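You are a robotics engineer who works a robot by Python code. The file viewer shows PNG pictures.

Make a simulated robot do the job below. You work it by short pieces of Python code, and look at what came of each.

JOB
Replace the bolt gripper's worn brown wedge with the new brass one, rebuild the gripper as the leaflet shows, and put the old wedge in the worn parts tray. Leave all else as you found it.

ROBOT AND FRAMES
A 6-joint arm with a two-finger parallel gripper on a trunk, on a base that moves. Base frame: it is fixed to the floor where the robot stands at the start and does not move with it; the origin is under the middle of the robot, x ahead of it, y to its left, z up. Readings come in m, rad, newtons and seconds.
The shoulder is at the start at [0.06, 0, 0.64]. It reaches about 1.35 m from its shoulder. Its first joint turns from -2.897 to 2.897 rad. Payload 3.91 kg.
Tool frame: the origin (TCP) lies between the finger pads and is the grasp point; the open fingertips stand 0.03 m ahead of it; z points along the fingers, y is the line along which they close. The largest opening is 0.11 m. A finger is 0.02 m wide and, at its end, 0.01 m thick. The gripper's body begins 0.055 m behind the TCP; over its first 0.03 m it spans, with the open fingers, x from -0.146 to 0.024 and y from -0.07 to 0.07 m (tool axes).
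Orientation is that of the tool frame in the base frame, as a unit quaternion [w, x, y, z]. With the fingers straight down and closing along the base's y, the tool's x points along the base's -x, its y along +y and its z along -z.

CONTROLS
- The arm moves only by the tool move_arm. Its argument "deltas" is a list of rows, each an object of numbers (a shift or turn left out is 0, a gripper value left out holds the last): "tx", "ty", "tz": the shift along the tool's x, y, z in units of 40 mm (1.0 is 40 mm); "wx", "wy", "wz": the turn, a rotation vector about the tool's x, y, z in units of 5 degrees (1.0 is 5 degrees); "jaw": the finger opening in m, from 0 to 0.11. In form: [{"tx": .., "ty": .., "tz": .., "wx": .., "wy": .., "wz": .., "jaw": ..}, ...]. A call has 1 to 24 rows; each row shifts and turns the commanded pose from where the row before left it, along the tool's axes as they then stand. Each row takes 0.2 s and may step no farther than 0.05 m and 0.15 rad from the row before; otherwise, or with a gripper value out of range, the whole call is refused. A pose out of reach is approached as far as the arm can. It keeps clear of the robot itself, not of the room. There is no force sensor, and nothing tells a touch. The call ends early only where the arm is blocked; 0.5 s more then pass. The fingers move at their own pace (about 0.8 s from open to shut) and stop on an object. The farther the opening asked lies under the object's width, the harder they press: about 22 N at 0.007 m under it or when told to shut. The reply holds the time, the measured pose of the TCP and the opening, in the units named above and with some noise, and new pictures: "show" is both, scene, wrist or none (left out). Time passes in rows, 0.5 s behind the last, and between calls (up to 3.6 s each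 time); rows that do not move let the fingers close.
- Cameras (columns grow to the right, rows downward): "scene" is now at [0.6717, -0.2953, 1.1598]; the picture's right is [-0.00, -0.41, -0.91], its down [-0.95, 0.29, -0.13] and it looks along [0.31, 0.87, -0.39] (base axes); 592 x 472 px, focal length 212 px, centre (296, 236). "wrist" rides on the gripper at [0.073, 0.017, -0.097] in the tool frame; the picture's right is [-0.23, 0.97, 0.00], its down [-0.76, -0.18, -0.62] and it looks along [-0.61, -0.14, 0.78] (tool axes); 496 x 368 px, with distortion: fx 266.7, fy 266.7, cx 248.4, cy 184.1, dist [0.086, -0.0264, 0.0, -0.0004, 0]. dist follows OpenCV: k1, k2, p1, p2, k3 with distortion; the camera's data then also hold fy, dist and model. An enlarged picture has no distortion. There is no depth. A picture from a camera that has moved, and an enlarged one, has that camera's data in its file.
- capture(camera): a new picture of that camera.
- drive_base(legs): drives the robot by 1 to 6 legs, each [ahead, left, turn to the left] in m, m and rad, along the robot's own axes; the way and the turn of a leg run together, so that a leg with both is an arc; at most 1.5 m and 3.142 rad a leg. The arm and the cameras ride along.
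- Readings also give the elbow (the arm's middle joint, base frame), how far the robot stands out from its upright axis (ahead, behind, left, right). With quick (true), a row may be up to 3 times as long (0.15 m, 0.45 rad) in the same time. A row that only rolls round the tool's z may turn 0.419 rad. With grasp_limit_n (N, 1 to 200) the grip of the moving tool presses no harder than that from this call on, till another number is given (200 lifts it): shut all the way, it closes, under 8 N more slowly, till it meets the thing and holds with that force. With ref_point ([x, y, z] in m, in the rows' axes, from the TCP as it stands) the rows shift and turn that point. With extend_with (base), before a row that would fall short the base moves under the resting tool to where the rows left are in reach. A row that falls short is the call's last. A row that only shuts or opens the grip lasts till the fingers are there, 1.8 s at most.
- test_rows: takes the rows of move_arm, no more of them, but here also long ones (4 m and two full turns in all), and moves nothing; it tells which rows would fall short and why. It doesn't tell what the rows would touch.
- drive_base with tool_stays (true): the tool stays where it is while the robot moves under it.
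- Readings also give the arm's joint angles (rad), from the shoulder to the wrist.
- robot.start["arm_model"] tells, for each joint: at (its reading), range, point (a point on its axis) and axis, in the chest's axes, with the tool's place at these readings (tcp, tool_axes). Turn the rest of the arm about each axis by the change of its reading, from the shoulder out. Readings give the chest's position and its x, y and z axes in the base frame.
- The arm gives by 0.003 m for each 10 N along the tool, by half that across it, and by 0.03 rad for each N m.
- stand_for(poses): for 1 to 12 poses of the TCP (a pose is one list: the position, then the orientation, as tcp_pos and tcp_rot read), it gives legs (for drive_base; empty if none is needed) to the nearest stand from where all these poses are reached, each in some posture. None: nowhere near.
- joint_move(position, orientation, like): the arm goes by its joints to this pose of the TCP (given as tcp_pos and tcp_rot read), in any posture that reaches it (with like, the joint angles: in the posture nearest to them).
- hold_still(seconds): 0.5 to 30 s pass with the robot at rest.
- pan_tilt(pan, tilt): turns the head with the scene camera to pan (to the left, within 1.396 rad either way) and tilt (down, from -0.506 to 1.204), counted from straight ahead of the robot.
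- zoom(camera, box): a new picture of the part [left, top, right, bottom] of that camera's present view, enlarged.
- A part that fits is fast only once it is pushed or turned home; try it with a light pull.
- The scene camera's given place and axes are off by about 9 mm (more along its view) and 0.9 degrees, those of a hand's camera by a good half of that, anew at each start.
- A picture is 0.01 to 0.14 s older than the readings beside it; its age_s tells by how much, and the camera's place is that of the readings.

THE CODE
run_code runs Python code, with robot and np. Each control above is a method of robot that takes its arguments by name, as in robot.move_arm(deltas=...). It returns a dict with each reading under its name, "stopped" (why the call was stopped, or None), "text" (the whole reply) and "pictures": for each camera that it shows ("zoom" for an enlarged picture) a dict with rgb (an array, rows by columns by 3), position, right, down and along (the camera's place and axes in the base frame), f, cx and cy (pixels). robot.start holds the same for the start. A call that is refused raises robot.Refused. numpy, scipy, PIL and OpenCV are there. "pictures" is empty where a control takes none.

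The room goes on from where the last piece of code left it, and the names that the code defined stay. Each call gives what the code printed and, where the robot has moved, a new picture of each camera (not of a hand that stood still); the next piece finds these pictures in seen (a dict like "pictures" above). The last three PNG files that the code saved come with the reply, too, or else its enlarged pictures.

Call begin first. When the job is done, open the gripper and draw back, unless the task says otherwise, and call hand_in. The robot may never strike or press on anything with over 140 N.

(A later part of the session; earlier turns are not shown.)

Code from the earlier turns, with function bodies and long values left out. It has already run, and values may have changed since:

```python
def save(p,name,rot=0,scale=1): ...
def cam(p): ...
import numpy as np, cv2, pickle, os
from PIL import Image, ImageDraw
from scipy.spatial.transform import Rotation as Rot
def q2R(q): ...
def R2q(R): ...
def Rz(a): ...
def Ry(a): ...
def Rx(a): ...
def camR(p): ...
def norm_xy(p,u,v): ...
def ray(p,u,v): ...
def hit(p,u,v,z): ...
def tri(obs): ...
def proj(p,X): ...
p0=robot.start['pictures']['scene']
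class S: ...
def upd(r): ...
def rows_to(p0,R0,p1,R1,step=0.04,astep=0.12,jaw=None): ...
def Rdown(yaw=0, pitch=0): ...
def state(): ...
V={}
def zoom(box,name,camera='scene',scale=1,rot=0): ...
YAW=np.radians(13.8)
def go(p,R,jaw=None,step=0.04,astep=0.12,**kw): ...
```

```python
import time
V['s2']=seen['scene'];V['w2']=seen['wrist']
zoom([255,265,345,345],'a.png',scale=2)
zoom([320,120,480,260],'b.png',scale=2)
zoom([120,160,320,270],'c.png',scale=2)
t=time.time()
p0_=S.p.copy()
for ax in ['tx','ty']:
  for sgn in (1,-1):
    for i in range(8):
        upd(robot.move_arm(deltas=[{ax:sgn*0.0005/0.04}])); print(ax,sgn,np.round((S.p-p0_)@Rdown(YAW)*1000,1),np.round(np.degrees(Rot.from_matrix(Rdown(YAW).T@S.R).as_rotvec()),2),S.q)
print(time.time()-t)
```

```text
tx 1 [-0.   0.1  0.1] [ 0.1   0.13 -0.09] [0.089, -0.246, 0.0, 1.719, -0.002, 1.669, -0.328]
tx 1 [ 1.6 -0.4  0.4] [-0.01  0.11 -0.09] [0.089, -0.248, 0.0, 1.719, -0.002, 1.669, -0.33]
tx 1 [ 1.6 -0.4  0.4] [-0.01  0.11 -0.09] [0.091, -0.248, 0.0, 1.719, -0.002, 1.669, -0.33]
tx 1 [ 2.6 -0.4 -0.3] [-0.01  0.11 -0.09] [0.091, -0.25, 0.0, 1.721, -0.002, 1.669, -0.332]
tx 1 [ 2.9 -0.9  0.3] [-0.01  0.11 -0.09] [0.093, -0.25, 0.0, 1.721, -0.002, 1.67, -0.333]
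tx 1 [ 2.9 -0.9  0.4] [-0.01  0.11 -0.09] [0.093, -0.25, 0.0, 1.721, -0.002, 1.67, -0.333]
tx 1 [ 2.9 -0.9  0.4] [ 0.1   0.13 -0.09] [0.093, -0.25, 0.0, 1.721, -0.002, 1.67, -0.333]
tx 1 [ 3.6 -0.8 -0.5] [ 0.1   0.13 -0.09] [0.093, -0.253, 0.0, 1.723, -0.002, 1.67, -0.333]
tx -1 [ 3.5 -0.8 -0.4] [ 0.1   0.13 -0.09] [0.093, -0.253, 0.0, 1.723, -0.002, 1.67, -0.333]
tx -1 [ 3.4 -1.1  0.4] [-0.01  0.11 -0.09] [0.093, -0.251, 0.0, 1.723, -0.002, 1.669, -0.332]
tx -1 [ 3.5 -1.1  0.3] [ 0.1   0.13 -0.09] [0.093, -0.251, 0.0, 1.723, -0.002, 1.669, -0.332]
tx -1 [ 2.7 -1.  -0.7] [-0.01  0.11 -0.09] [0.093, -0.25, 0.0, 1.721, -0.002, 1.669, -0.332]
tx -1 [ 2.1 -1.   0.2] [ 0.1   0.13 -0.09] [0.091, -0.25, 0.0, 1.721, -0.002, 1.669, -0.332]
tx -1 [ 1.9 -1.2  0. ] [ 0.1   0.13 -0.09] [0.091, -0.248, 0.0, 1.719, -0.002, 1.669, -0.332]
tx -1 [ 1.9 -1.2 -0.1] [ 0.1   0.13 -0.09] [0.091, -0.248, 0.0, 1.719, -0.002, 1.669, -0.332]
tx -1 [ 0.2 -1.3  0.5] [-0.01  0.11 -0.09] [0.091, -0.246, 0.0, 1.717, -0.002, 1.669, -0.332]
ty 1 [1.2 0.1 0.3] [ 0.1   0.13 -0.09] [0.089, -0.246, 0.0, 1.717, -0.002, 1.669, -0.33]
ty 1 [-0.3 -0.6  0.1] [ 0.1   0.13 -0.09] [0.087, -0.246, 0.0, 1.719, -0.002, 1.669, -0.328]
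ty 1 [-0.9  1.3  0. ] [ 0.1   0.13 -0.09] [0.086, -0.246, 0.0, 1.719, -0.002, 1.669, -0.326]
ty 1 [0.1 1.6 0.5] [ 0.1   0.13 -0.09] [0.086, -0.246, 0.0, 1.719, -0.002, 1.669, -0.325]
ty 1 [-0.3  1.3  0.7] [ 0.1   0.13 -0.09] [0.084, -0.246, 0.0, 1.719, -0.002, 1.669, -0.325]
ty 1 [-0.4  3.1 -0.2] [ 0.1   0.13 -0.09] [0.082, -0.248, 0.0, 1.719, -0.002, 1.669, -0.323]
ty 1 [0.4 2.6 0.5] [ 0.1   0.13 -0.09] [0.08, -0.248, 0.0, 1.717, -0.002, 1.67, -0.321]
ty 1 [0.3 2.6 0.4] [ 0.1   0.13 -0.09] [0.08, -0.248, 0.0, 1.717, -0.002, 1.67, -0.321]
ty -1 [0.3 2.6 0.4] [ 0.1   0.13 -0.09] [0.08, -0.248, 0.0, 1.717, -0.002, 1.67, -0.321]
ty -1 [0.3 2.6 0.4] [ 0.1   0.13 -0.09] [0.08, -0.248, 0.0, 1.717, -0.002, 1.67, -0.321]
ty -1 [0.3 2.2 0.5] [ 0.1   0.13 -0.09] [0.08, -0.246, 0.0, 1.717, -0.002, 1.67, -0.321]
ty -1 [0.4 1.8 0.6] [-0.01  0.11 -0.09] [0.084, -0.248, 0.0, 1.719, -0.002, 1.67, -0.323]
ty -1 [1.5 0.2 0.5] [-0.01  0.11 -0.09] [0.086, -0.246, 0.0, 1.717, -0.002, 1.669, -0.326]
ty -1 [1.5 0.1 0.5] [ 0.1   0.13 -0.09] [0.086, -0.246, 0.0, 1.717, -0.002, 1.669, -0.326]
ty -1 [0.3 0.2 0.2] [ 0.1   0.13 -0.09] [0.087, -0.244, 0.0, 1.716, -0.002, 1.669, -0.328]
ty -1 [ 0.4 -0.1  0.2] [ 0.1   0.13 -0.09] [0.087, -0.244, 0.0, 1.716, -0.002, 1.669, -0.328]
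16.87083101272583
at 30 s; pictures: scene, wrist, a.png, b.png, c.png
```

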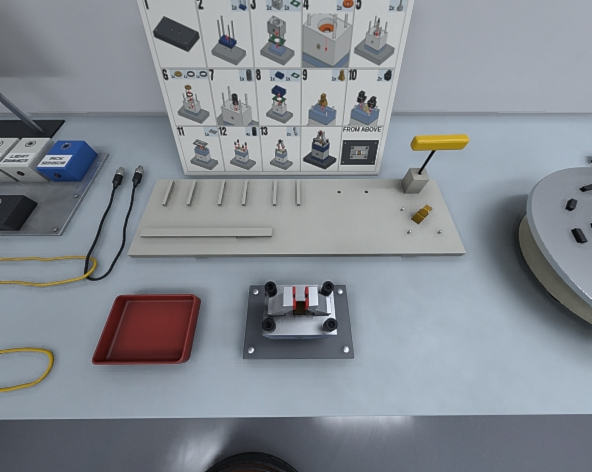

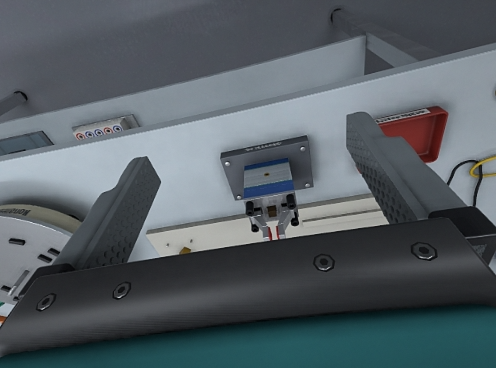

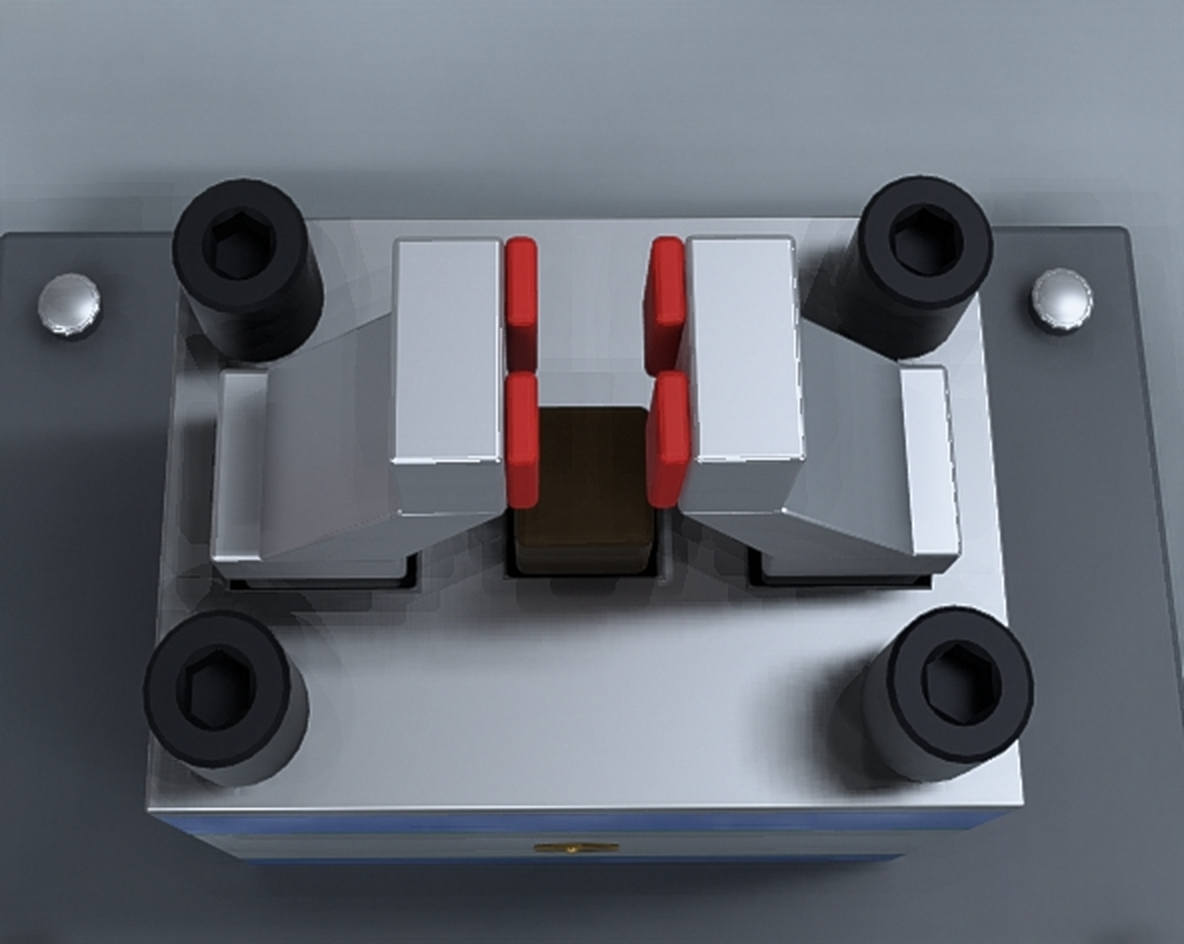

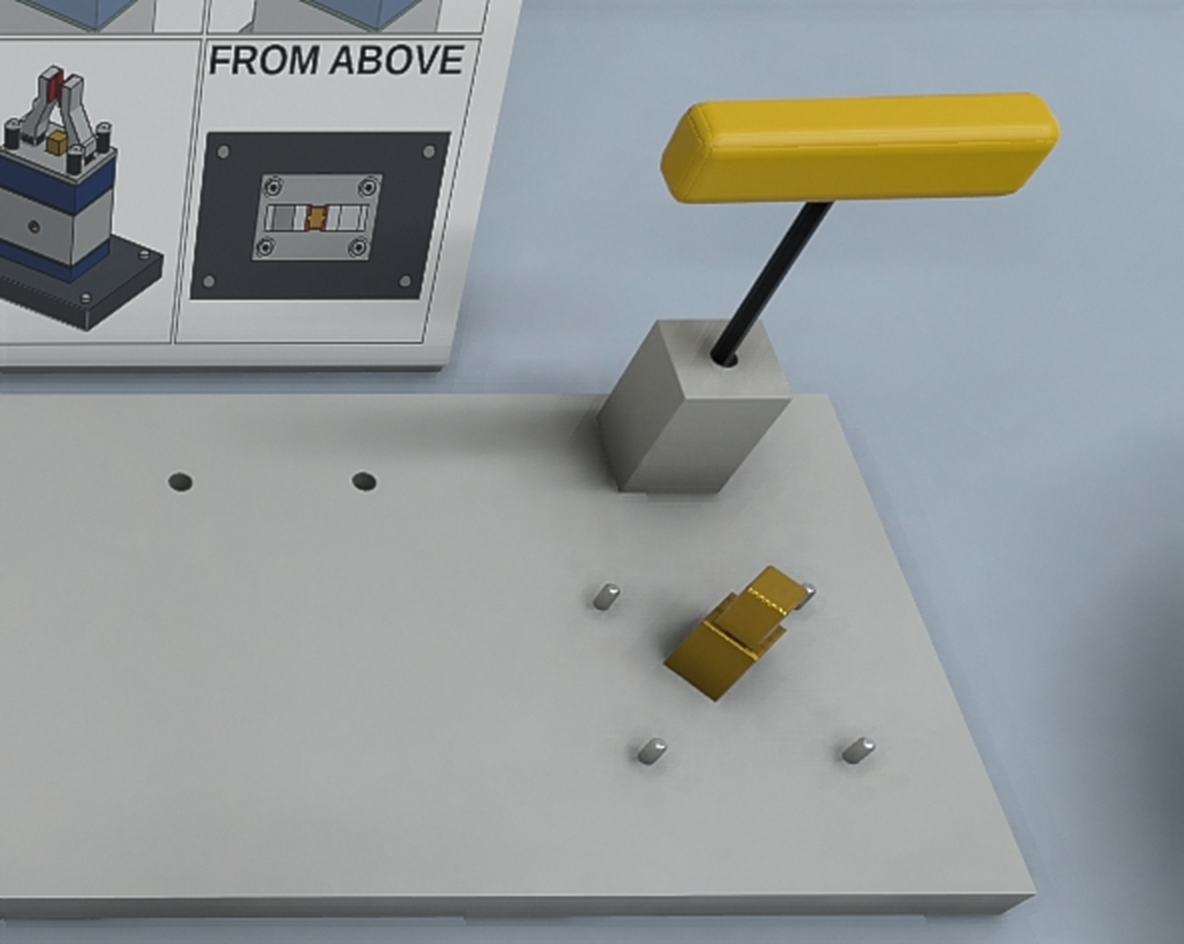

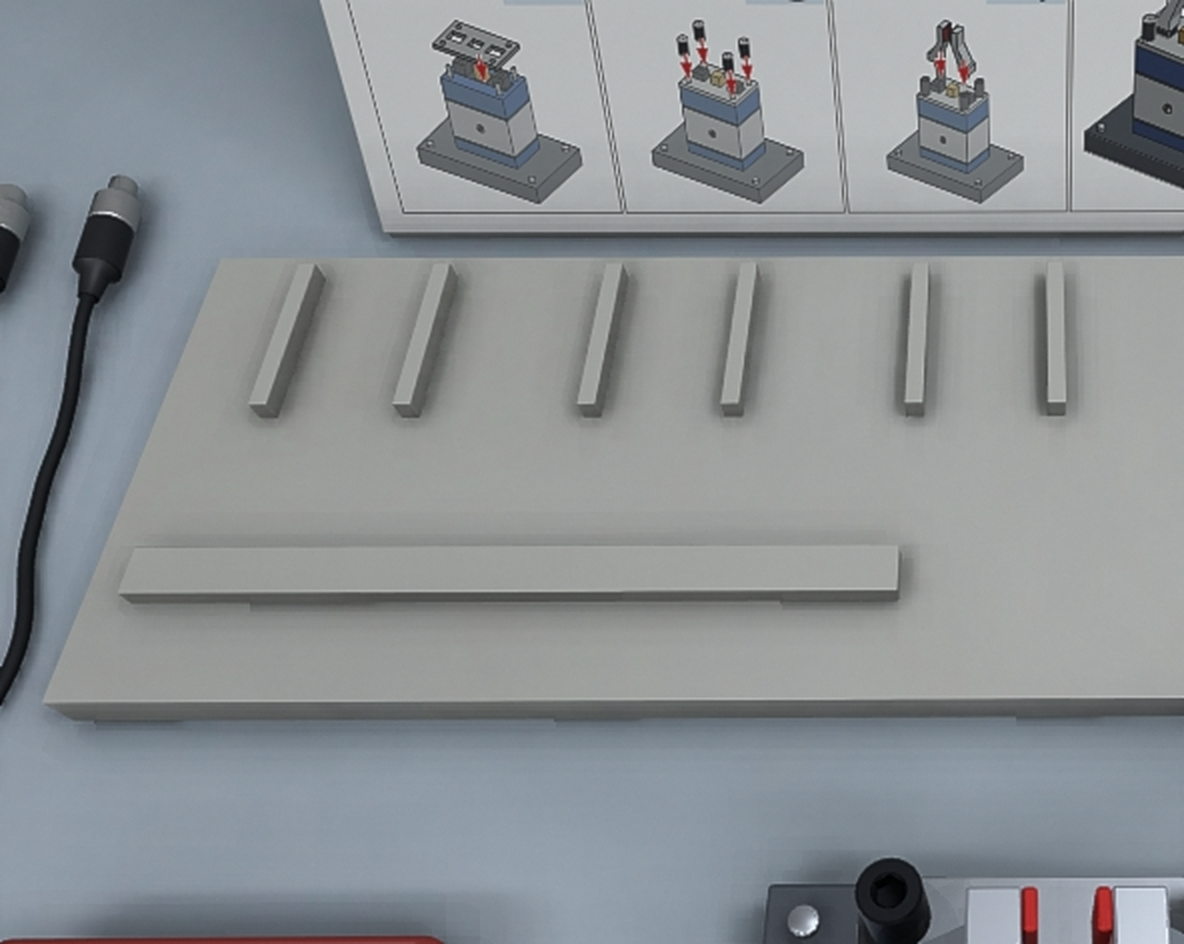

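```python
def gray(p): return cv2.cvtColor(p['rgb'],cv2.COLOR_RGB2GRAY).astype(np.float32)
def tmatch(g0,g1,u,v,h=25,search=60,guess=None):
    u0,v0=int(round(u)),int(round(v)); T=g0[v0-h:v0+h+1,u0-h:u0+h+1]
    gu,gv=(u0,v0) if guess is None else (int(round(guess[0])),int(round(guess[1])))
    x0=max(0,gu-h-search);y0=max(0,gv-h-search)
    W=g1[y0:gv+h+search+1,x0:gu+h+search+1]
    m=cv2.matchTemplate(W,T,cv2.TM_CCOEFF_NORMED); j,i=np.unravel_index(m.argmax(),m.shape)
    dx=dy=0
    if 0<i<m.shape[1]-1: dx=0.5*(m[j,i-1]-m[j,i+1])/(m[j,i-1]-2*m[j,i]+m[j,i+1])
    if 0<j<m.shape[0]-1: dy=0.5*(m[j-1,i]-m[j+1,i])/(m[j-1,i]-2*m[j,i]+m[j+1,i])
    return np.array([x0+i+dx+h+(u-u0),y0+j+dy+h+(v-v0)]),float(m.max())
box=[245,265,355,353]
z0=zoom(box,'a.png'); g0=gray(z0); print(cam(z0))
X=hit(z0,296,260,0.97)
rng=np.random.default_rng(0); acc=np.zeros(3)
for i in range(16):
    tgt=rng.uniform(-2,2,3)/1000*(i>3); d=tgt-acc; acc=tgt
    upd(robot.move_arm(deltas=[dict(tx=d[0]/.04,ty=d[1]/.04,tz=d[2]/.04)]))
    if i%2: upd(robot.hold_still(seconds=0.5))
    z=zoom(box,None); m,sc=tmatch(g0,gray(z),296,260,60)
    pr=proj(z,X)[0]; s=np.linalg.norm(X-z['position'])/z['f']*1000
    print(np.round(tgt*1000,1),'read',np.round((S.p-p0_)@Rdown(YAW)*1000,1),'seen mm',np.round((m-[296,260])*s,2),'pred',np.round((pr-[296,260])*s,2),'err',np.round((m-pr)*s,2),round(sc,2),S.last['head pan, tilt'])
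```

```text
{'position': [0.6534, -0.0016, 1.1716], 'right': [0.2379, -0.9713, -0.0004], 'down': [-0.8532, -0.2088, -0.478], 'along': [0.4642, 0.1141, -0.8784], 'f': 1136.0, 'cx': 274.5, 'cy': -155.5, 'age_s': 0.041, 'rgb': (472, 592, 3)}
[ 0. -0. -0.] read [ 0.4 -0.1  0.2] seen mm [-0.   -0.04] pred [ 0.   -0.02] err [-0.   -0.02] 1.0 [0.002, -0.499]
[-0.  0.  0.] read [ 0.4 -0.1  0.2] seen mm [ 0.02 -0.01] pred [-0. -0.] err [ 0.02 -0.01] 1.0 [0.002, -0.499]
[0. 0. 0.] read [ 0.4 -0.1  0.2] seen mm [ 0.02 -0.02] pred [ 0.   -0.02] err [ 0.02 -0.  ] 1.0 [0.002, -0.499]
[ 0.  0. -0.] read [ 0.4 -0.1  0.2] seen mm [ 0.02 -0.02] pred [ 0.   -0.01] err [ 0.02 -0.01] 1.0 [0.002, -0.499]
[ 1.4 -1.9  0.9] read [ 1.7 -1.2  0.1] seen mm [-1.52 -1.19] pred [-1.57 -1.26] err [0.05 0.07] 0.99 [0.002, -0.499]
[-1.3  1.5  0.2] read [-0.9  1.8 -0.9] seen mm [1.62 1.24] pred [1.57 1.29] err [ 0.05 -0.05] 0.99 [0.002, -0.499]
[-0.8 -0.3 -1.9] read [ 1.  -0.7 -3.6] seen mm [0.06 0.67] pred [-0.05  0.6 ] err [0.11 0.08] 0.99 [0.002, -0.499]
[-1.5  0.7  0.6] read [-0.5  0.8 -0.5] seen mm [0.76 0.21] pred [0.72 0.22] err [ 0.03 -0.  ] 0.99 [0.002, -0.499]
[ 0.5 -0.5  2. ] read [ 0.6 -0.6  1.8] seen mm [-0.89 -1.27] pred [-0.83 -1.21] err [-0.06 -0.06] 0.99 [0.002, -0.499]
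[1.9 0.7 0.6] read [2.7 0.  2.3] seen mm [ 0.38 -3.2 ] pred [ 0.36 -3.18] err [ 0.02 -0.02] 0.98 [0.002, -0.499]
[ 0.8 -0.4 -1.5] read [ 1.5 -2.4 -1.1] seen mm [-1.22 -1.77] pred [-1.11 -1.76] err [-0.11 -0.01] 0.99 [0.002, -0.499]
[ 0.9  0.1 -0.8] read [ 1.4 -2.4 -1.1] seen mm [-1.24 -1.66] pred [-1.16 -1.65] err [-0.08 -0.01] 0.99 [0.002, -0.499]
[-0.1  1.6  1.7] read [2.1 0.3 1.7] seen mm [ 0.52 -1.83] pred [ 0.65 -1.8 ] err [-0.13 -0.04] 0.99 [0.002, -0.499]
[-0.6  0.3 -0.7] read [ 1.  -2.5 -0.6] seen mm [-0.88 -0.34] pred [-0.81 -0.29] err [-0.07 -0.05] 1.0 [0.002, -0.499]
[ 0.4 -0.6 -0.4] read [ 1.6 -1.5 -0.1] seen mm [-1.24 -1.2 ] pred [-1.23 -1.3 ] err [-0.01  0.1 ] 0.99 [0.002, -0.499]
[ 1.6 -1.1  0.5] read [ 1.5 -1.4  0.4] seen mm [-2.1  -2.52] pred [-1.98 -2.46] err [-0.12 -0.05] 0.98 [0.002, -0.499]
at 42 s; pictures: scene, wrist, a.png
```

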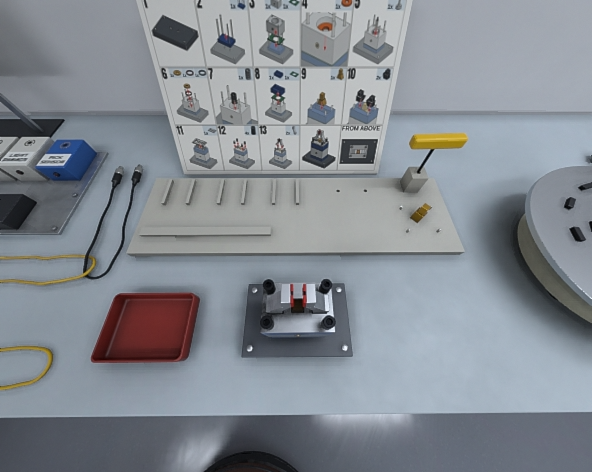

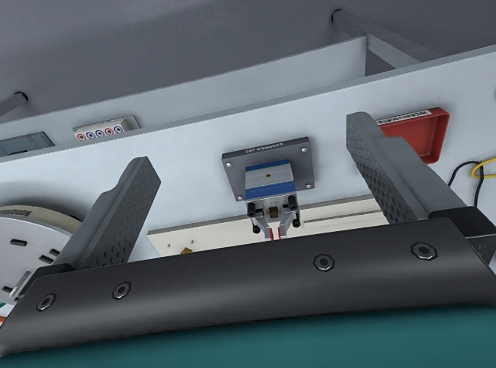

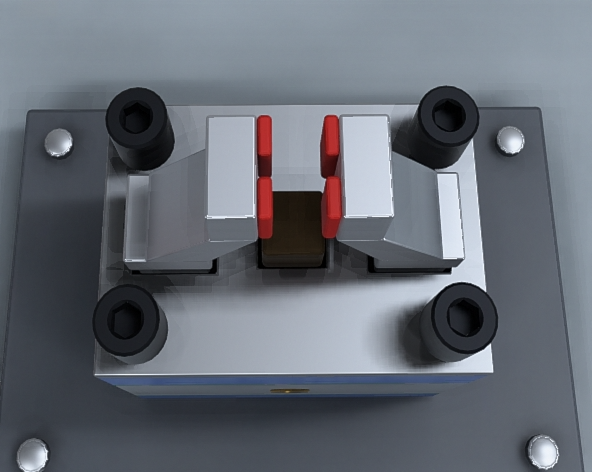

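```python
AM=robot.start['arm_model']
CH=np.array(robot.start['chest position']); CR=np.array(robot.start['chest axes']).T
def fk(q):
    T=np.eye(4)
    for i in range(7):
        a=np.array(AM['axis'][i]); 
        if np.linalg.norm(a)<0.5: continue
        a=a/np.linalg.norm(a); p=np.array(AM['point'][i]); R=Rot.from_rotvec(a*(q[i]-AM['at'][i])).as_matrix()
        M=np.eye(4);M[:3,:3]=R;M[:3,3]=p-R@p;T=T@M
    R0=np.array(AM['tool_axes']).T;u,s,v=np.linalg.svd(R0);R0=u@v
    return CH+CR@(T[:3,:3]@np.array(AM['tcp'])+T[:3,3]),CR@T[:3,:3]@R0
from scipy.optimize import least_squares
def ik(p,R,q0):
    idx=[0,1,3,4,5,6]
    def f(x):
        q=np.array(q0,float);q[idx]=x;pp,RR=fk(q);return np.r_[pp-p,0.3*Rot.from_matrix(RR@R.T).as_rotvec()]
    s=least_squares(f,np.array(q0)[idx]);return s.x
print(fk(S.q),S.p)
# exact tool pose from the wrist camera's data
w=robot.capture(camera='wrist'); upd(w) if 'tcp_pos' in w else print(w.keys())
print(w['text'])
log=[];c=np.zeros(3)
for sgn,n in((1,20),(-1,20),(1,10)):
    for i in range(n):
        d=np.array([0,0.0003*sgn,0]); c=c+d
        r=upd(robot.move_arm(deltas=[dict(ty=d[1]/.04)])); 
        log.append((c.copy(),S.p.copy(),S.q,r['time_s']))
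        print(np.round(c[1]*1000,1),np.round((S.p-p0_)@Rdown(YAW)*1000,1),np.round(np.degrees(S.q),1),r['time_s'])
```

```text
(array([ 0.49798829, -0.04021341,  1.12186636]), array([[-9.71383975e-01, -2.37524365e-01,  1.45234081e-03],
       [-2.37523188e-01,  9.71380424e-01, -2.12048256e-03],
       [-9.07109160e-04, -2.40476740e-03, -1.00000092e+00]])) [ 0.5004 -0.0405  1.1194]
dict_keys(['stopped', 'text', 'taken', 'pictures'])
taken
0.3 [ 1.4 -1.4  0.4] [  5.3 -14.2   0.   98.5  -0.1  95.6 -19.1] 41.8
0.6 [ 1.3 -0.8  0.5] [  5.3 -14.2   0.   98.6  -0.1  95.6 -19. ] 42.3
0.9 [ 1.3 -0.7  0.5] [  5.2 -14.2   0.   98.6  -0.1  95.6 -19. ] 42.5
1.2 [ 2.1 -2.4  1.6] [  5.2 -14.2   0.   98.6  -0.1  95.6 -19. ] 43.0
1.5 [ 2.2 -2.3  1.6] [  5.2 -14.2   0.   98.6  -0.1  95.6 -18.9] 43.2
1.8 [ 2.2 -2.3  1.6] [  5.2 -14.2   0.   98.6  -0.1  95.6 -18.9] 43.5
2.1 [ 1.3 -0.2  0.1] [  5.1 -14.2   0.   98.6  -0.1  95.6 -18.9] 44.0
2.4 [ 1.8 -0.3  1.9] [  5.  -14.2   0.   98.7  -0.1  95.5 -18.8] 44.5
2.7 [2.  1.6 2.7] [  4.9 -14.3   0.   98.8  -0.1  95.5 -18.7] 45.0
3.0 [2.  1.6 2.8] [  4.9 -14.3   0.   98.8  -0.1  95.5 -18.7] 45.3
3.3 [2.  1.6 2.8] [  4.9 -14.3   0.   98.8  -0.1  95.5 -18.7] 45.6
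3.6 [2.4 1.6 1.2] [  4.8 -14.3   0.   98.7  -0.1  95.6 -18.6] 46.2
3.9 [2.4 1.7 1.1] [  4.8 -14.3   0.   98.6  -0.1  95.6 -18.6] 46.5
4.2 [2.7 2.4 1. ] [  4.8 -14.4   0.   98.7  -0.1  95.6 -18.6] 47.0
4.5 [2.7 2.4 1.1] [  4.8 -14.4   0.   98.7  -0.1  95.6 -18.6] 47.3
4.8 [ 3.6  3.3 -0.4] [  4.7 -14.4   0.   98.7  -0.1  95.6 -18.5] 47.8
5.1 [ 3.7  3.4 -0.4] [  4.7 -14.4   0.   98.8  -0.1  95.6 -18.5] 48.0
5.4 [ 3.6  3.4 -0.4] [  4.7 -14.4   0.   98.8  -0.1  95.6 -18.5] 48.3
5.7 [ 3.6  3.4 -0.4] [  4.7 -14.4   0.   98.7  -0.1  95.6 -18.5] 48.6
6.0 [1.8 4.  0.7] [  4.6 -14.4   0.   98.8  -0.1  95.6 -18.4] 49.1
5.7 [1.1 4.1 1.5] [  4.6 -14.3   0.   98.7  -0.1  95.6 -18.4] 49.6
5.4 [1.2 4.1 1.4] [  4.6 -14.3   0.   98.7  -0.1  95.6 -18.4] 49.9
5.1 [1.1 4.1 1.4] [  4.6 -14.3   0.   98.7  -0.1  95.6 -18.4] 50.2
4.8 [1.1 4.  1.4] [  4.6 -14.3   0.   98.7  -0.1  95.6 -18.4] 50.7
4.5 [2.3 2.5 1.1] [  4.7 -14.3   0.   98.7  -0.1  95.6 -18.5] 51.4
4.2 [2.  2.3 1.2] [  4.7 -14.3   0.   98.7  -0.1  95.6 -18.5] 51.7
3.9 [2.  2.2 1.1] [  4.7 -14.3   0.   98.7  -0.1  95.6 -18.5] 52.0
3.6 [ 0.9  2.3 -0.6] [  4.8 -14.3   0.   98.6  -0.1  95.6 -18.6] 52.7
3.3 [ 0.9  2.1 -0.4] [  4.8 -14.3   0.   98.6  -0.1  95.6 -18.6] 53.0
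3.0 [ 0.9  2.1 -0.4] [  4.8 -14.3   0.   98.6  -0.1  95.6 -18.6] 53.3
2.7 [ 0.9  2.1 -0.4] [  4.8 -14.3   0.   98.6  -0.1  95.6 -18.6] 53.6
2.4 [ 1.5 -0.2  0.6] [  5.  -14.2   0.   98.6  -0.1  95.6 -18.8] 54.1
2.1 [ 1.5 -0.2  0.6] [  5.  -14.2   0.   98.6  -0.1  95.6 -18.8] 54.4
1.8 [3.3 0.2 0.1] [  5.1 -14.3   0.   98.6  -0.1  95.6 -18.9] 55.1
1.5 [ 3.  -0.1  0.2] [  5.1 -14.3   0.   98.6  -0.1  95.6 -18.9] 55.4
1.2 [ 3.  -0.1  0.1] [  5.1 -14.3   0.   98.6  -0.1  95.6 -18.9] 55.7
0.9 [ 3.  -0.1  0.1] [  5.1 -14.3   0.   98.6  -0.1  95.6 -18.9] 56.0
0.6 [ 3.  -0.4  0.2] [  5.2 -14.2   0.   98.6  -0.1  95.6 -19. ] 56.4
0.3 [ 2.9 -1.2 -0.2] [  5.2 -14.2   0.   98.6  -0.1  95.6 -19. ] 56.7
0.0 [ 2.9 -1.2 -0.2] [  5.2 -14.2   0.   98.6  -0.1  95.6 -19. ] 57.0
0.3 [ 2.8 -1.5 -0.1] [  5.3 -14.2   0.   98.6  -0.1  95.6 -19. ] 57.3
0.6 [ 2.8 -0.9 -0.1] [  5.2 -14.2   0.   98.6  -0.1  95.6 -19. ] 58.0
0.9 [ 2.8 -0.9 -0.1] [  5.2 -14.2   0.   98.6  -0.1  95.6 -19. ] 58.2
1.2 [ 2.8 -0.9 -0.1] [  5.2 -14.2   0.   98.6  -0.1  95.6 -19. ] 58.5
1.5 [ 2.8 -0.9 -0.1] [  5.2 -14.2   0.   98.6  -0.1  95.6 -19. ] 58.8
1.8 [ 2.6 -0.7  0.9] [  5.1 -14.2   0.   98.6  -0.1  95.6 -18.9] 59.4
2.1 [ 2.6 -0.6  1. ] [  5.1 -14.2   0.   98.6  -0.1  95.6 -18.9] 59.6
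2.4 [2.2 0.2 0.9] [  5.  -14.3   0.   98.6  -0.1  95.6 -18.8] 60.2
2.7 [2.2 0.3 0.9] [  5.  -14.3   0.   98.6  -0.1  95.6 -18.8] 60.4
3.0 [2.2 0.2 0.9] [  5.  -14.3   0.   98.6  -0.1  95.6 -18.8] 60.7
at 61 s; pictures: scene, wrist
```

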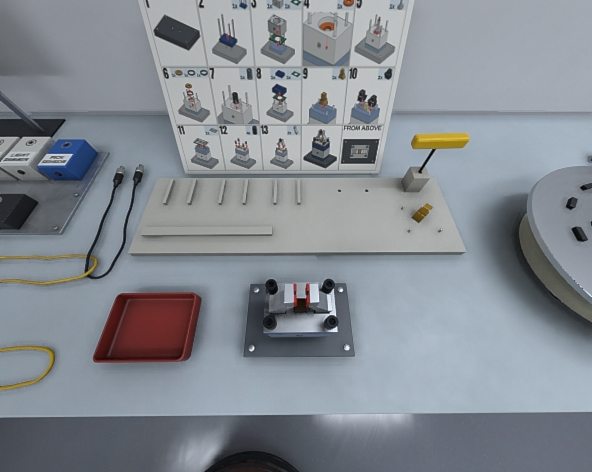

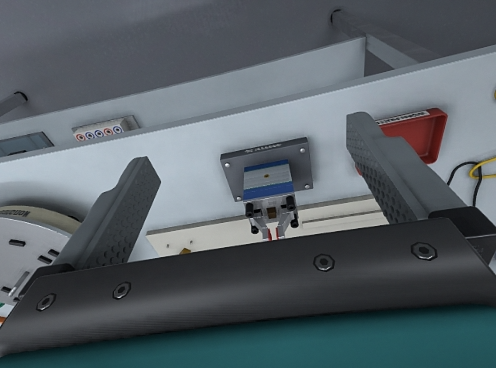

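```python
LOG=[]
def wcap():
    w=robot.capture(camera='wrist')['pictures']['wrist']; return w
w0=wcap(); c=np.zeros(3)
for ax in (1,0,2):
  for sgn,n in((1,8),(-1,8)):
    for i in range(n):
        d=np.zeros(3);d[ax]=0.0003*sgn; c=c+d
        r=upd(robot.move_arm(deltas=[dict(tx=d[0]/.04,ty=d[1]/.04,tz=d[2]/.04)],show='wrist')); w=r['pictures']['wrist']
        LOG.append((S.p.copy(),S.R.copy(),np.array(w['position']),camR(w)))
        print(np.round(c*1000,1),np.round((w['position']-w0['position'])@Rdown(YAW)*1000,1),np.round(np.degrees(Rot.from_matrix(camR(w)@camR(w0).T).as_rotvec()),2),r['time_s'])
```

```text
[0.  0.3 0. ] [ 0.2  1.2 -1.5] [-0.09 -0.01  0.02] 61.3
[0.  0.6 0. ] [ 0.2  1.6 -1.3] [-0.1  -0.02  0.03] 61.6
[0.  0.9 0. ] [ 0.2  1.6 -1.3] [-0.09 -0.02  0.02] 61.9
[0.  1.2 0. ] [ 0.2  1.6 -1.3] [-0.09 -0.01  0.02] 62.2
[0.  1.5 0. ] [ 0.2  1.6 -1.3] [-0.09 -0.02  0.02] 62.5
[0.  1.8 0. ] [ 0.1  1.3 -2.5] [ 0.04 -0.17  0.14] 63.0
[0.  2.1 0. ] [ 0.9  2.9 -1.6] [ 0.01 -0.13  0.02] 63.5
[0.  2.4 0. ] [ 0.9  2.9 -1.6] [ 0.02 -0.13  0.02] 63.7
[0.  2.1 0. ] [ 0.9  2.9 -1.6] [ 0.02 -0.13  0.02] 64.0
[0.  1.8 0. ] [ 0.7  1.4 -0.9] [ 0.03 -0.05  0.06] 64.6
[0.  1.5 0. ] [ 0.7  1.4 -0.8] [ 0.03 -0.05  0.06] 64.8
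[0.  1.2 0. ] [ 0.7  1.4 -0.8] [ 0.03 -0.05  0.06] 65.1
[0.  0.9 0. ] [-1.2  0.6 -2.6] [ 0.04 -0.11 -0.06] 65.7
[0.  0.6 0. ] [-1.2  0.5 -2.6] [ 0.04 -0.11 -0.06] 65.9
[0.  0.3 0. ] [-1.3  0.5 -2.6] [ 0.03 -0.11 -0.05] 66.3
[0. 0. 0.] [-1.3  0.2 -2.6] [ 0.03 -0.11 -0.06] 66.6
[0.3 0.  0. ] [-0.3  0.7 -2.3] [ 0.04 -0.12  0.02] 67.2
[0.6 0.  0. ] [ 0.9 -0.4 -1.7] [ 0.01 -0.16 -0.  ] 67.9
[0.9 0.  0. ] [ 0.7 -0.9 -1.4] [ 0.02 -0.16 -0.01] 68.2
[1.2 0.  0. ] [ 1.9 -1.9 -0.7] [-0.03 -0.15 -0.01] 68.7
[1.5 0.  0. ] [ 1.9 -1.9 -0.7] [-0.03 -0.15 -0.01] 69.0
[1.8 0.  0. ] [ 2.5  1.  -1.2] [ 0.04 -0.14  0.05] 69.5
[2.1 0.  0. ] [ 2.5  1.  -1.1] [ 0.04 -0.13  0.05] 69.8
[2.4 0.  0. ] [ 2.5  1.  -1.1] [ 0.04 -0.13  0.05] 70.1
[2.1 0.  0. ] [ 2.7 -0.5 -0.4] [ 0.05 -0.17 -0.04] 70.7
[1.8 0.  0. ] [ 2.7 -0.6 -0.3] [ 0.05 -0.17 -0.04] 70.9
[1.5 0.  0. ] [ 2.3 -0.8 -0.9] [ 0.14 -0.14  0.06] 71.4
[1.2 0.  0. ] [ 1.2  0.6 -0.6] [ 0.03 -0.11  0.13] 71.9
[0.9 0.  0. ] [ 1.3  0.6 -0.6] [ 0.03 -0.12  0.12] 72.2
[0.6 0.  0. ] [ 1.3  0.6 -0.6] [ 0.03 -0.12  0.12] 72.5
[0.3 0.  0. ] [-0.2  0.3 -1.7] [ 0.05 -0.09  0.06] 73.0
[0. 0. 0.] [-0.1  0.3 -1.8] [ 0.05 -0.1   0.06] 73.3
[0.  0.  0.3] [-0.4  0.8 -1.1] [ 0.   -0.1   0.11] 73.8
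[0.  0.  0.6] [-0.3  0.9 -1.1] [ 0.01 -0.1   0.11] 74.0
[0.  0.  0.9] [-0.3  0.9 -1.1] [ 0.01 -0.1   0.11] 74.4
[0.  0.  1.2] [-0.5  0.6 -1.1] [ 0.01 -0.1   0.11] 74.7
[0.  0.  1.5] [ 0.1  0.4 -0.2] [ 0.04 -0.1   0.02] 75.2
[0.  0.  1.8] [ 0.1  0.4 -0.1] [ 0.04 -0.09  0.02] 75.4
[0.  0.  2.1] [ 0.1  0.4 -0.1] [ 0.04 -0.09  0.02] 75.7
[0.  0.  2.4] [-0.2  0.8 -0.1] [-0.11 -0.2   0.05] 76.2
[0.  0.  2.1] [0.4 0.2 0. ] [ 0.04 -0.1   0.09] 76.8
[0.  0.  1.8] [ 0.3  0.5 -0.5] [ 0.06 -0.1   0.08] 77.6
[0.  0.  1.5] [ 0.3  0.5 -0.5] [ 0.06 -0.11  0.08] 77.8
[0.  0.  1.2] [ 0.3  0.5 -0.4] [ 0.06 -0.11  0.07] 78.1
[0.  0.  0.9] [ 0.9 -0.2 -1.3] [-0.03 -0.01  0.02] 78.6
[0.  0.  0.6] [-0.6 -1.   0.2] [-0.01 -0.11  0.03] 79.0
[0.  0.  0.3] [-0.6 -1.   0.1] [-0.01 -0.13  0.03] 79.3
[0. 0. 0.] [-0.5  0.8 -1.7] [ 0.01 -0.19  0.06] 79.8
at 80 s; pictures: scene, wrist
```

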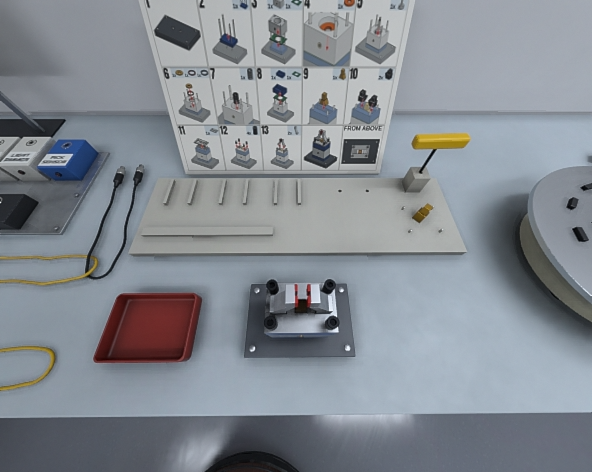

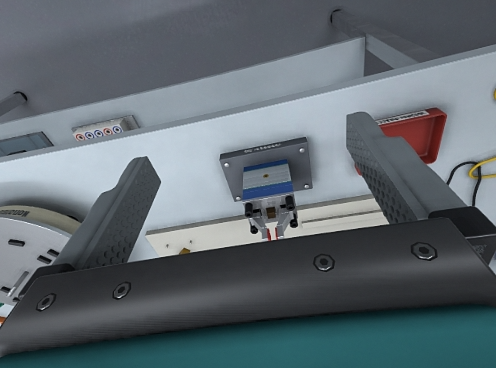

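```python
box=[245,265,355,353]
z0=zoom(box,None); g0=gray(z0); X=hit(z0,296,260,0.97); c=np.zeros(3); pa=S.p.copy()
for ax in (1,0,2):
  for sgn,n in((1,7),(-1,7)):
    for i in range(n):
        d=np.zeros(3);d[ax]=0.0003*sgn; c=c+d
        r=upd(robot.move_arm(deltas=[dict(tx=d[0]/.04,ty=d[1]/.04,tz=d[2]/.04)]))
        z=zoom(box,None); m,sc=tmatch(g0,gray(z),296,260,60)
        pr=proj(z,X)[0]; s=np.linalg.norm(X-z['position'])/z['f']*1000
        print(np.round(c*1000,1),'cam',np.round((z['position']-z0['position'])@Rdown(YAW)*1000,1),np.round(np.degrees(Rot.from_matrix(camR(z)@camR(z0).T).as_rotvec()),2),'tcp',np.round((S.p-pa)@Rdown(YAW)*1000,1),'seen',np.round((m-[296,260])*s,2),'err',np.round((m-pr)*s,2))
```

```text
[0.  0.3 0. ] cam [ 0.   0.  -0.1] [-0. -0. -0.] tcp [-0.   0.1 -0.1] seen [0.15 0.05] err [0.16 0.03]
[0.  0.6 0. ] cam [-0.1  0.6 -0.1] [-0.   -0.   -0.01] tcp [ 0.4  0.2 -0.6] seen [0.67 0.17] err [ 0.07 -0.02]
[0.  0.9 0. ] cam [ 0.9  0.3 -0.1] [ 0.01 -0.01 -0.01] tcp [ 0.7 -0.4 -2.2] seen [ 0.51 -0.86] err [0.18 0.03]
[0.  1.2 0. ] cam [ 0.9  0.3 -0.1] [ 0.   -0.01 -0.01] tcp [ 0.7 -0.4 -2.2] seen [ 0.46 -0.89] err [0.14 0.01]
[0.  1.5 0. ] cam [ 0.9  0.3 -0.1] [ 0.   -0.01 -0.01] tcp [ 0.7 -0.4 -2.2] seen [ 0.46 -0.9 ] err [0.14 0.  ]
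[0.  1.8 0. ] cam [0.9 0.3 0. ] [ 0.   -0.   -0.01] tcp [ 0.7 -0.4 -2.2] seen [ 0.47 -0.89] err [0.15 0.05]
[0.  2.1 0. ] cam [0.8 0.9 0. ] [-0.   -0.   -0.01] tcp [ 0.5  0.1 -1. ] seen [ 1.03 -0.83] err [0.08 0.06]
[0.  1.8 0. ] cam [-0.3  0.7  0.1] [ 0.    0.01 -0.01] tcp [-0.1  1.1 -0.5] seen [0.84 0.31] err [0.13 0.05]
[0.  1.5 0. ] cam [-0.3  0.7  0. ] [ 0.   -0.   -0.01] tcp [-0.1  1.1 -0.6] seen [0.82 0.34] err [0.12 0.02]
[0.  1.2 0. ] cam [0.7 0.4 0. ] [ 0.   -0.01 -0.01] tcp [-0.3 -0.4 -1.2] seen [ 0.5  -0.68] err [0.1  0.09]
[0.  0.9 0. ] cam [0.8 0.3 0. ] [ 0.   -0.   -0.01] tcp [-0.3 -0.4 -1.2] seen [ 0.4  -0.74] err [0.1  0.09]
[0.  0.6 0. ] cam [ 0.6 -0.1  0.1] [ 0.   -0.01 -0.01] tcp [-0.4 -0.7 -1.1] seen [ 0.11 -0.67] err [0.17 0.02]
[0.  0.3 0. ] cam [ 0.6 -0.1  0.1] [ 0.   -0.   -0.01] tcp [-0.4 -0.7 -1.1] seen [ 0.08 -0.66] err [0.14 0.06]
[0. 0. 0.] cam [ 0.6 -0.3 -0.8] [ 0.   -0.   -0.01] tcp [ 1.1 -2.  -1.5] seen [-0.2  -0.52] err [ 0.1  -0.01]
[0.3 0.  0. ] cam [ 0.6 -0.4 -0.9] [ 0.01 -0.   -0.01] tcp [ 1.  -2.  -1.6] seen [-0.26 -0.48] err [0.14 0.03]
[0.6 0.  0. ] cam [ 1.2 -0.   0. ] [-0.   -0.01 -0.  ] tcp [ 1.1  0.6 -0.1] seen [ 0.05 -1.29] err [0.09 0.06]
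[0.9 0.  0. ] cam [ 1.1 -0.  -0.1] [-0. -0. -0.] tcp [ 1.1  0.7 -0.1] seen [ 0.15 -1.24] err [0.21 0.01]
[1.2 0.  0. ] cam [ 1.1 -0.3  0. ] [ 0.   -0.01 -0.01] tcp [0.9 0.3 0. ] seen [-0.22 -1.18] err [0.15 0.03]
[1.5 0.  0. ] cam [ 1.1 -0.3  0. ] [ 0.   -0.   -0.01] tcp [0.9 0.3 0. ] seen [-0.25 -1.21] err [0.13 0.02]
[1.8 0.  0. ] cam [ 1.1 -0.3  0. ] [ 0.   -0.   -0.01] tcp [0.9 0.3 0. ] seen [-0.23 -1.21] err [0.15 0.01]
[2.1 0.  0. ] cam [ 2.1 -0.7 -0.1] [ 0.   -0.02 -0.01] tcp [ 2.4 -1.3  0.3] seen [-0.59 -2.17] err [0.19 0.13]
[1.8 0.  0. ] cam [ 1.  -0.1  0.1] [-0.01  0.    0.  ] tcp [ 0.8 -1.2 -1.6] seen [ 0.11 -1.17] err [0.2  0.03]
[1.5 0.  0. ] cam [ 1.3 -0.5  0.1] [ 0.   -0.01 -0.01] tcp [ 1.  -1.6 -1.6] seen [-0.39 -1.37] err [0.16 0.03]
[1.2 0.  0. ] cam [ 1.3 -0.5  0.1] [ 0.   -0.   -0.01] tcp [ 1.1 -1.6 -1.6] seen [-0.4  -1.42] err [ 0.15 -0.01]
[0.9 0.  0. ] cam [ 1.3 -0.5  0.1] [ 0.   -0.   -0.01] tcp [ 1.1 -1.6 -1.6] seen [-0.4  -1.41] err [0.16 0.01]
[0.6 0.  0. ] cam [ 1.3 -0.5  0.1] [ 0.   -0.   -0.01] tcp [ 1.  -1.6 -1.6] seen [-0.4 -1.4] err [0.16 0.01]
[0.3 0.  0. ] cam [ 0.2 -0.8  0.2] [ 0.    0.01 -0.01] tcp [ 0.6 -1.2 -0.5] seen [-0.71 -0.33] err [ 0.11 -0.06]
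[0. 0. 0.] cam [ 0.2 -0.8  0.1] [ 0.   -0.   -0.01] tcp [ 0.6 -1.2 -0.6] seen [-0.73 -0.23] err [ 0.1  -0.02]
[0.  0.  0.3] cam [ 0.2 -0.9  0.1] [ 0.   -0.01 -0.01] tcp [ 0.5 -1.2 -0.6] seen [-0.75 -0.21] err [0.19 0.01]
[0.  0.  0.6] cam [ 0.2 -1.1  1. ] [ 0.   -0.02 -0.01] tcp [ 0.5 -1.1  0.3] seen [-1.03 -0.31] err [ 0.12 -0.02]
[0.  0.  0.9] cam [ 0.  -0.5  1.1] [-0.   -0.01 -0.  ] tcp [ 0.   0.  -0.1] seen [-0.5  -0.22] err [ 0.04 -0.04]
[0.  0.  1.2] cam [ 0.1 -0.4  1.1] [-0.   -0.01 -0.  ] tcp [ 0.1  0.1 -0.1] seen [-0.33 -0.28] err [ 0.08 -0.02]
[0.  0.  1.5] cam [-0.  -0.8  2. ] [ 0.   -0.01 -0.01] tcp [-0.7 -1.7  0.4] seen [-0.62 -0.3 ] err [ 0.23 -0.01]
[0.  0.  1.8] cam [-0.  -0.8  2.1] [ 0.   -0.01 -0.01] tcp [-0.7 -1.7  0.5] seen [-0.7  -0.35] err [ 0.14 -0.04]
[0.  0.  2.1] cam [-0.  -0.8  2.1] [ 0.   -0.01 -0.01] tcp [-0.7 -1.7  0.5] seen [-0.69 -0.36] err [ 0.15 -0.05]
[0.  0.  1.8] cam [-0.  -0.8  2.2] [ 0.   -0.01 -0.01] tcp [-0.6 -1.7  0.5] seen [-0.68 -0.38] err [ 0.16 -0.05]
[0.  0.  1.5] cam [-0.  -0.8  2.2] [ 0.   -0.01 -0.01] tcp [-0.6 -1.7  0.5] seen [-0.68 -0.39] err [ 0.16 -0.06]
[0.  0.  1.2] cam [ 0.  -0.2  1.3] [-0. -0. -0.] tcp [-0.2 -0.   0.8] seen [-0.07 -0.25] err [0.13 0.01]
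[0.  0.  0.9] cam [-0.  -0.4  0.4] [ 0.    0.   -0.01] tcp [-0.   1.   0.4] seen [-0.23 -0.01] err [0.2  0.06]
[0.  0.  0.6] cam [-0.1 -0.4  0.3] [ 0.01  0.   -0.01] tcp [-0.   0.9  0.3] seen [-0.34  0.01] err [ 0.1  -0.05]
[0.  0.  0.3] cam [-0.1 -0.4  0.2] [ 0.   -0.   -0.01] tcp [-0.1  0.9  0.2] seen [-0.36  0.05] err [ 0.1  -0.04]
[0. 0. 0.] cam [-0.1 -0.4  0.2] [ 0.   -0.01 -0.01] tcp [-0.   1.   0.2] seen [-0.34  0.05] err [ 0.12 -0.06]
at 96 s; pictures: scene, wrist, 289_zoom.png, 291_zoom.png, 293_zoom.png
```

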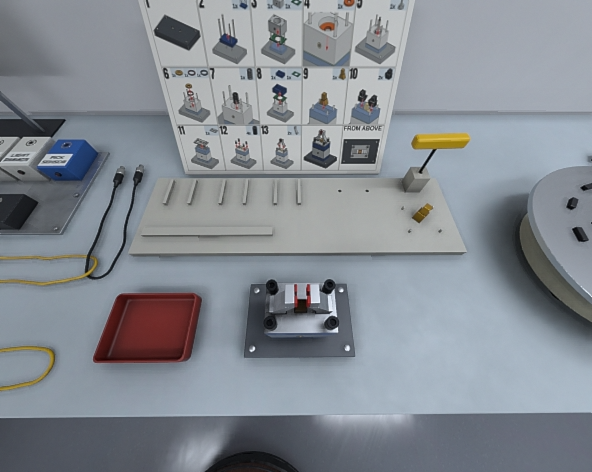

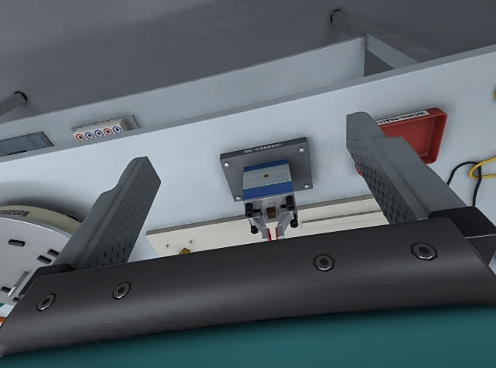

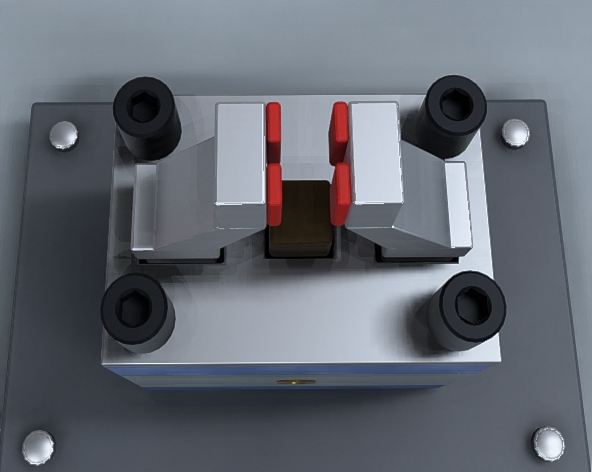

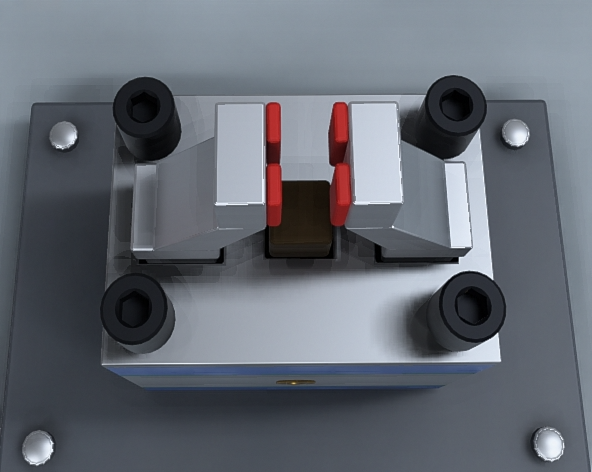

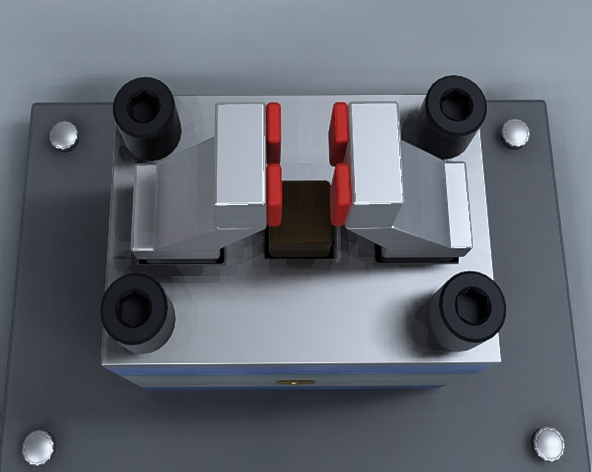

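```python
for n,a,b in [('leaf bl',(179,348),(184,175)),('leaf br',(368,338),(379,174)),('mat fr',(472,454),(464,253)),('mat bl',(153,357),(157,179)),('hole1',(332,367),(339,191)),('hole2',(358,365),(366,190)),('key',(418,333),(440,138)),('9',(296,268),(307,74))]:
    print(n,*tri([(V['s1'],*a),(V['s2'],*b)]))
print(tri([(V['s1'],161,210),(p0,235,179)]),tri([(V['s1'],375,206),(p0,277,11)]))
print(cam(V['s2']))
```

```text
leaf bl [0.91902212 0.31132805 0.83324793] [0.0007246097976584147, 0.0007246097976583619]
leaf br [ 1.02461424 -0.09594607  0.83064158] [0.0006693240556194407, 0.0006693240556194832]
mat fr [ 0.86724224 -0.24918244  0.8343432 ] [0.000159461228657084, 0.0001594612286568887]
mat bl [0.8890564  0.34988227 0.84224789] [0.002547681415802212, 0.002547681415802337]
hole1 [ 0.94499285 -0.01801608  0.84358289] [0.00022301281747924342, 0.00022301281747920954]
hole2 [ 0.9582596  -0.06927513  0.84581285] [0.0005082681373787787, 0.0005082681373787426]
key [ 0.99145223 -0.15101535  0.95296893] [0.00020631591980085115, 0.00020631591980073725]
9 [1.06798665 0.08099147 0.9825117 ] [0.0005448440885866736, 0.0005448440885867934]
(array([1.06483986, 0.33734614, 1.09657821]), [0.004083477077891052, 0.004083477077890856]) (array([ 1.17590826, -0.06313242,  1.09042554]), [0.005972075124877394, 0.005972075124877639])
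{'position': [0.6523, -0.0019, 1.1714], 'right': [0.2383, -0.9712, -0.0001], 'down': [-0.8531, -0.2093, -0.4779], 'along': [0.4641, 0.114, -0.8784], 'f': 211.8, 'cx': 296.0, 'cy': 236.0, 'age_s': 0.034, 'rgb': (472, 592, 3)}
at 96 s; pictures: none, as the robot has not moved
```

```python
class C: pass
C.p=S.p.copy(); C.R=Rdown(YAW,0)
def cgo(p,R,jaw=None,step=0.04,astep=0.12,**kw):
    p=np.array(p,float)
    rows=rows_to(C.p,C.R,p,R,step,astep,jaw)
    for i in range(0,len(rows),24):
        r=upd(robot.move_arm(deltas=rows[i:i+24],**kw))
        if r['stopped']: break
    C.p=p.copy();C.R=R.copy()
    if np.linalg.norm(S.p-p)>0.006: print('OFF by',np.round((S.p-p)*1000,1)); print(r['text'])
    return r
def aim(X):
    v=C.R.T@(np.array(X)-C.p)-np.array([-0.086,0,-0.129])
    pan=np.arctan2(v[1],v[2]); d=np.linalg.norm(v); tilt=np.arcsin(v[0]/d)+np.arcsin(0.0236/d)
    return upd(robot.pan_tilt(pan=float(np.clip(pan,-1.2,1.2)),tilt=float(np.clip(tilt,-0.5,0.45))))
def scap(): return robot.capture(camera='scene')['pictures']['scene']
def zoom_at(p,X,w,name=None,camera='scene',scale=1,rot=0):
    H,W=(472,592) if camera=='scene' else (368,496)
    u,v=proj(p,X)[0]; h=w*H/W
    l=np.clip(u-w/2,0,W-w);t=np.clip(v-h/2,0,H-h)
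    return zoom([l,t,l+w,t+h],name,camera,scale,rot)
L=np.array([1.04,0.12,0.96])
CAL=[]
def calview(p,yaw,pitch,roll=0):
    cgo(p,Rz(YAW+yaw)@Rx(roll)@Rdown(0,pitch))
    r=aim(L); upd(robot.hold_still(seconds=0.5)); s=scap()
    z=zoom_at(s,L,296); w=wcap()
    zw=zoom_at(w,L,300,camera='wrist')
    CAL.append(dict(s=s,z=z,w=w,zw=zw,tcp=S.p.copy(),R=S.R.copy(),cp=C.p.copy(),cR=C.R.copy(),pt=S.last['head pan, tilt'])); state()
cgo([0.55,-0.03,1.2],Rdown(YAW,0.2))
calview([0.70,0.05,1.17],0,0.5)
calview([0.78,-0.15,1.17],0.6,0.5)
calview([0.72,0.28,1.17],-0.6,0.5)
calview([0.85,0.08,1.24],0,0.1)
def sheet(ps,name,cols=3,scale=1):
    ims=[Image.fromarray(p['rgb'] if isinstance(p,dict) else p) for p in ps]
    W=max(i.width for i in ims);H=max(i.height for i in ims);rows=(len(ims)+cols-1)//cols
    o=Image.new('RGB',(W*cols,H*rows))
    for k,i in enumerate(ims): o.paste(i,((k%cols)*W,(k//cols)*H))
    if scale!=1:o=o.resize((int(o.width*scale),int(o.height*scale)),Image.LANCZOS)
    o.save(name)
sheet([c['z'] for c in CAL]+[c['zw'] for c in CAL],'a.png',4,0.6)
```

```text
t 100.6 p [0.6997 0.05   1.1691] ypr [ 13.9  -28.68  -0.12] gap 0.1097 q [-0.049, -0.072, 0.0, 1.511, 0.096, 1.206, -0.204]
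t 104.7 p [ 0.782  -0.15    1.1701] ypr [ 48.35 -28.7    0.06] gap 0.1097 q [0.328, 0.188, 0.0, 1.208, 0.459, 1.538, -1.141]
t 109.9 p [0.718  0.2792 1.1707] ypr [-20.34 -28.84  -0.  ] gap 0.1097 q [-0.506, 0.105, 0.0, 1.318, -0.382, 1.386, 0.869]
t 114.3 p [0.8474 0.0783 1.2396] ypr [13.81 -5.86 -0.25] gap 0.1097 q [-0.098, 0.452, 0.0, 0.635, 0.012, 1.948, -0.138]
at 114 s; pictures: scene, wrist, a.png
```

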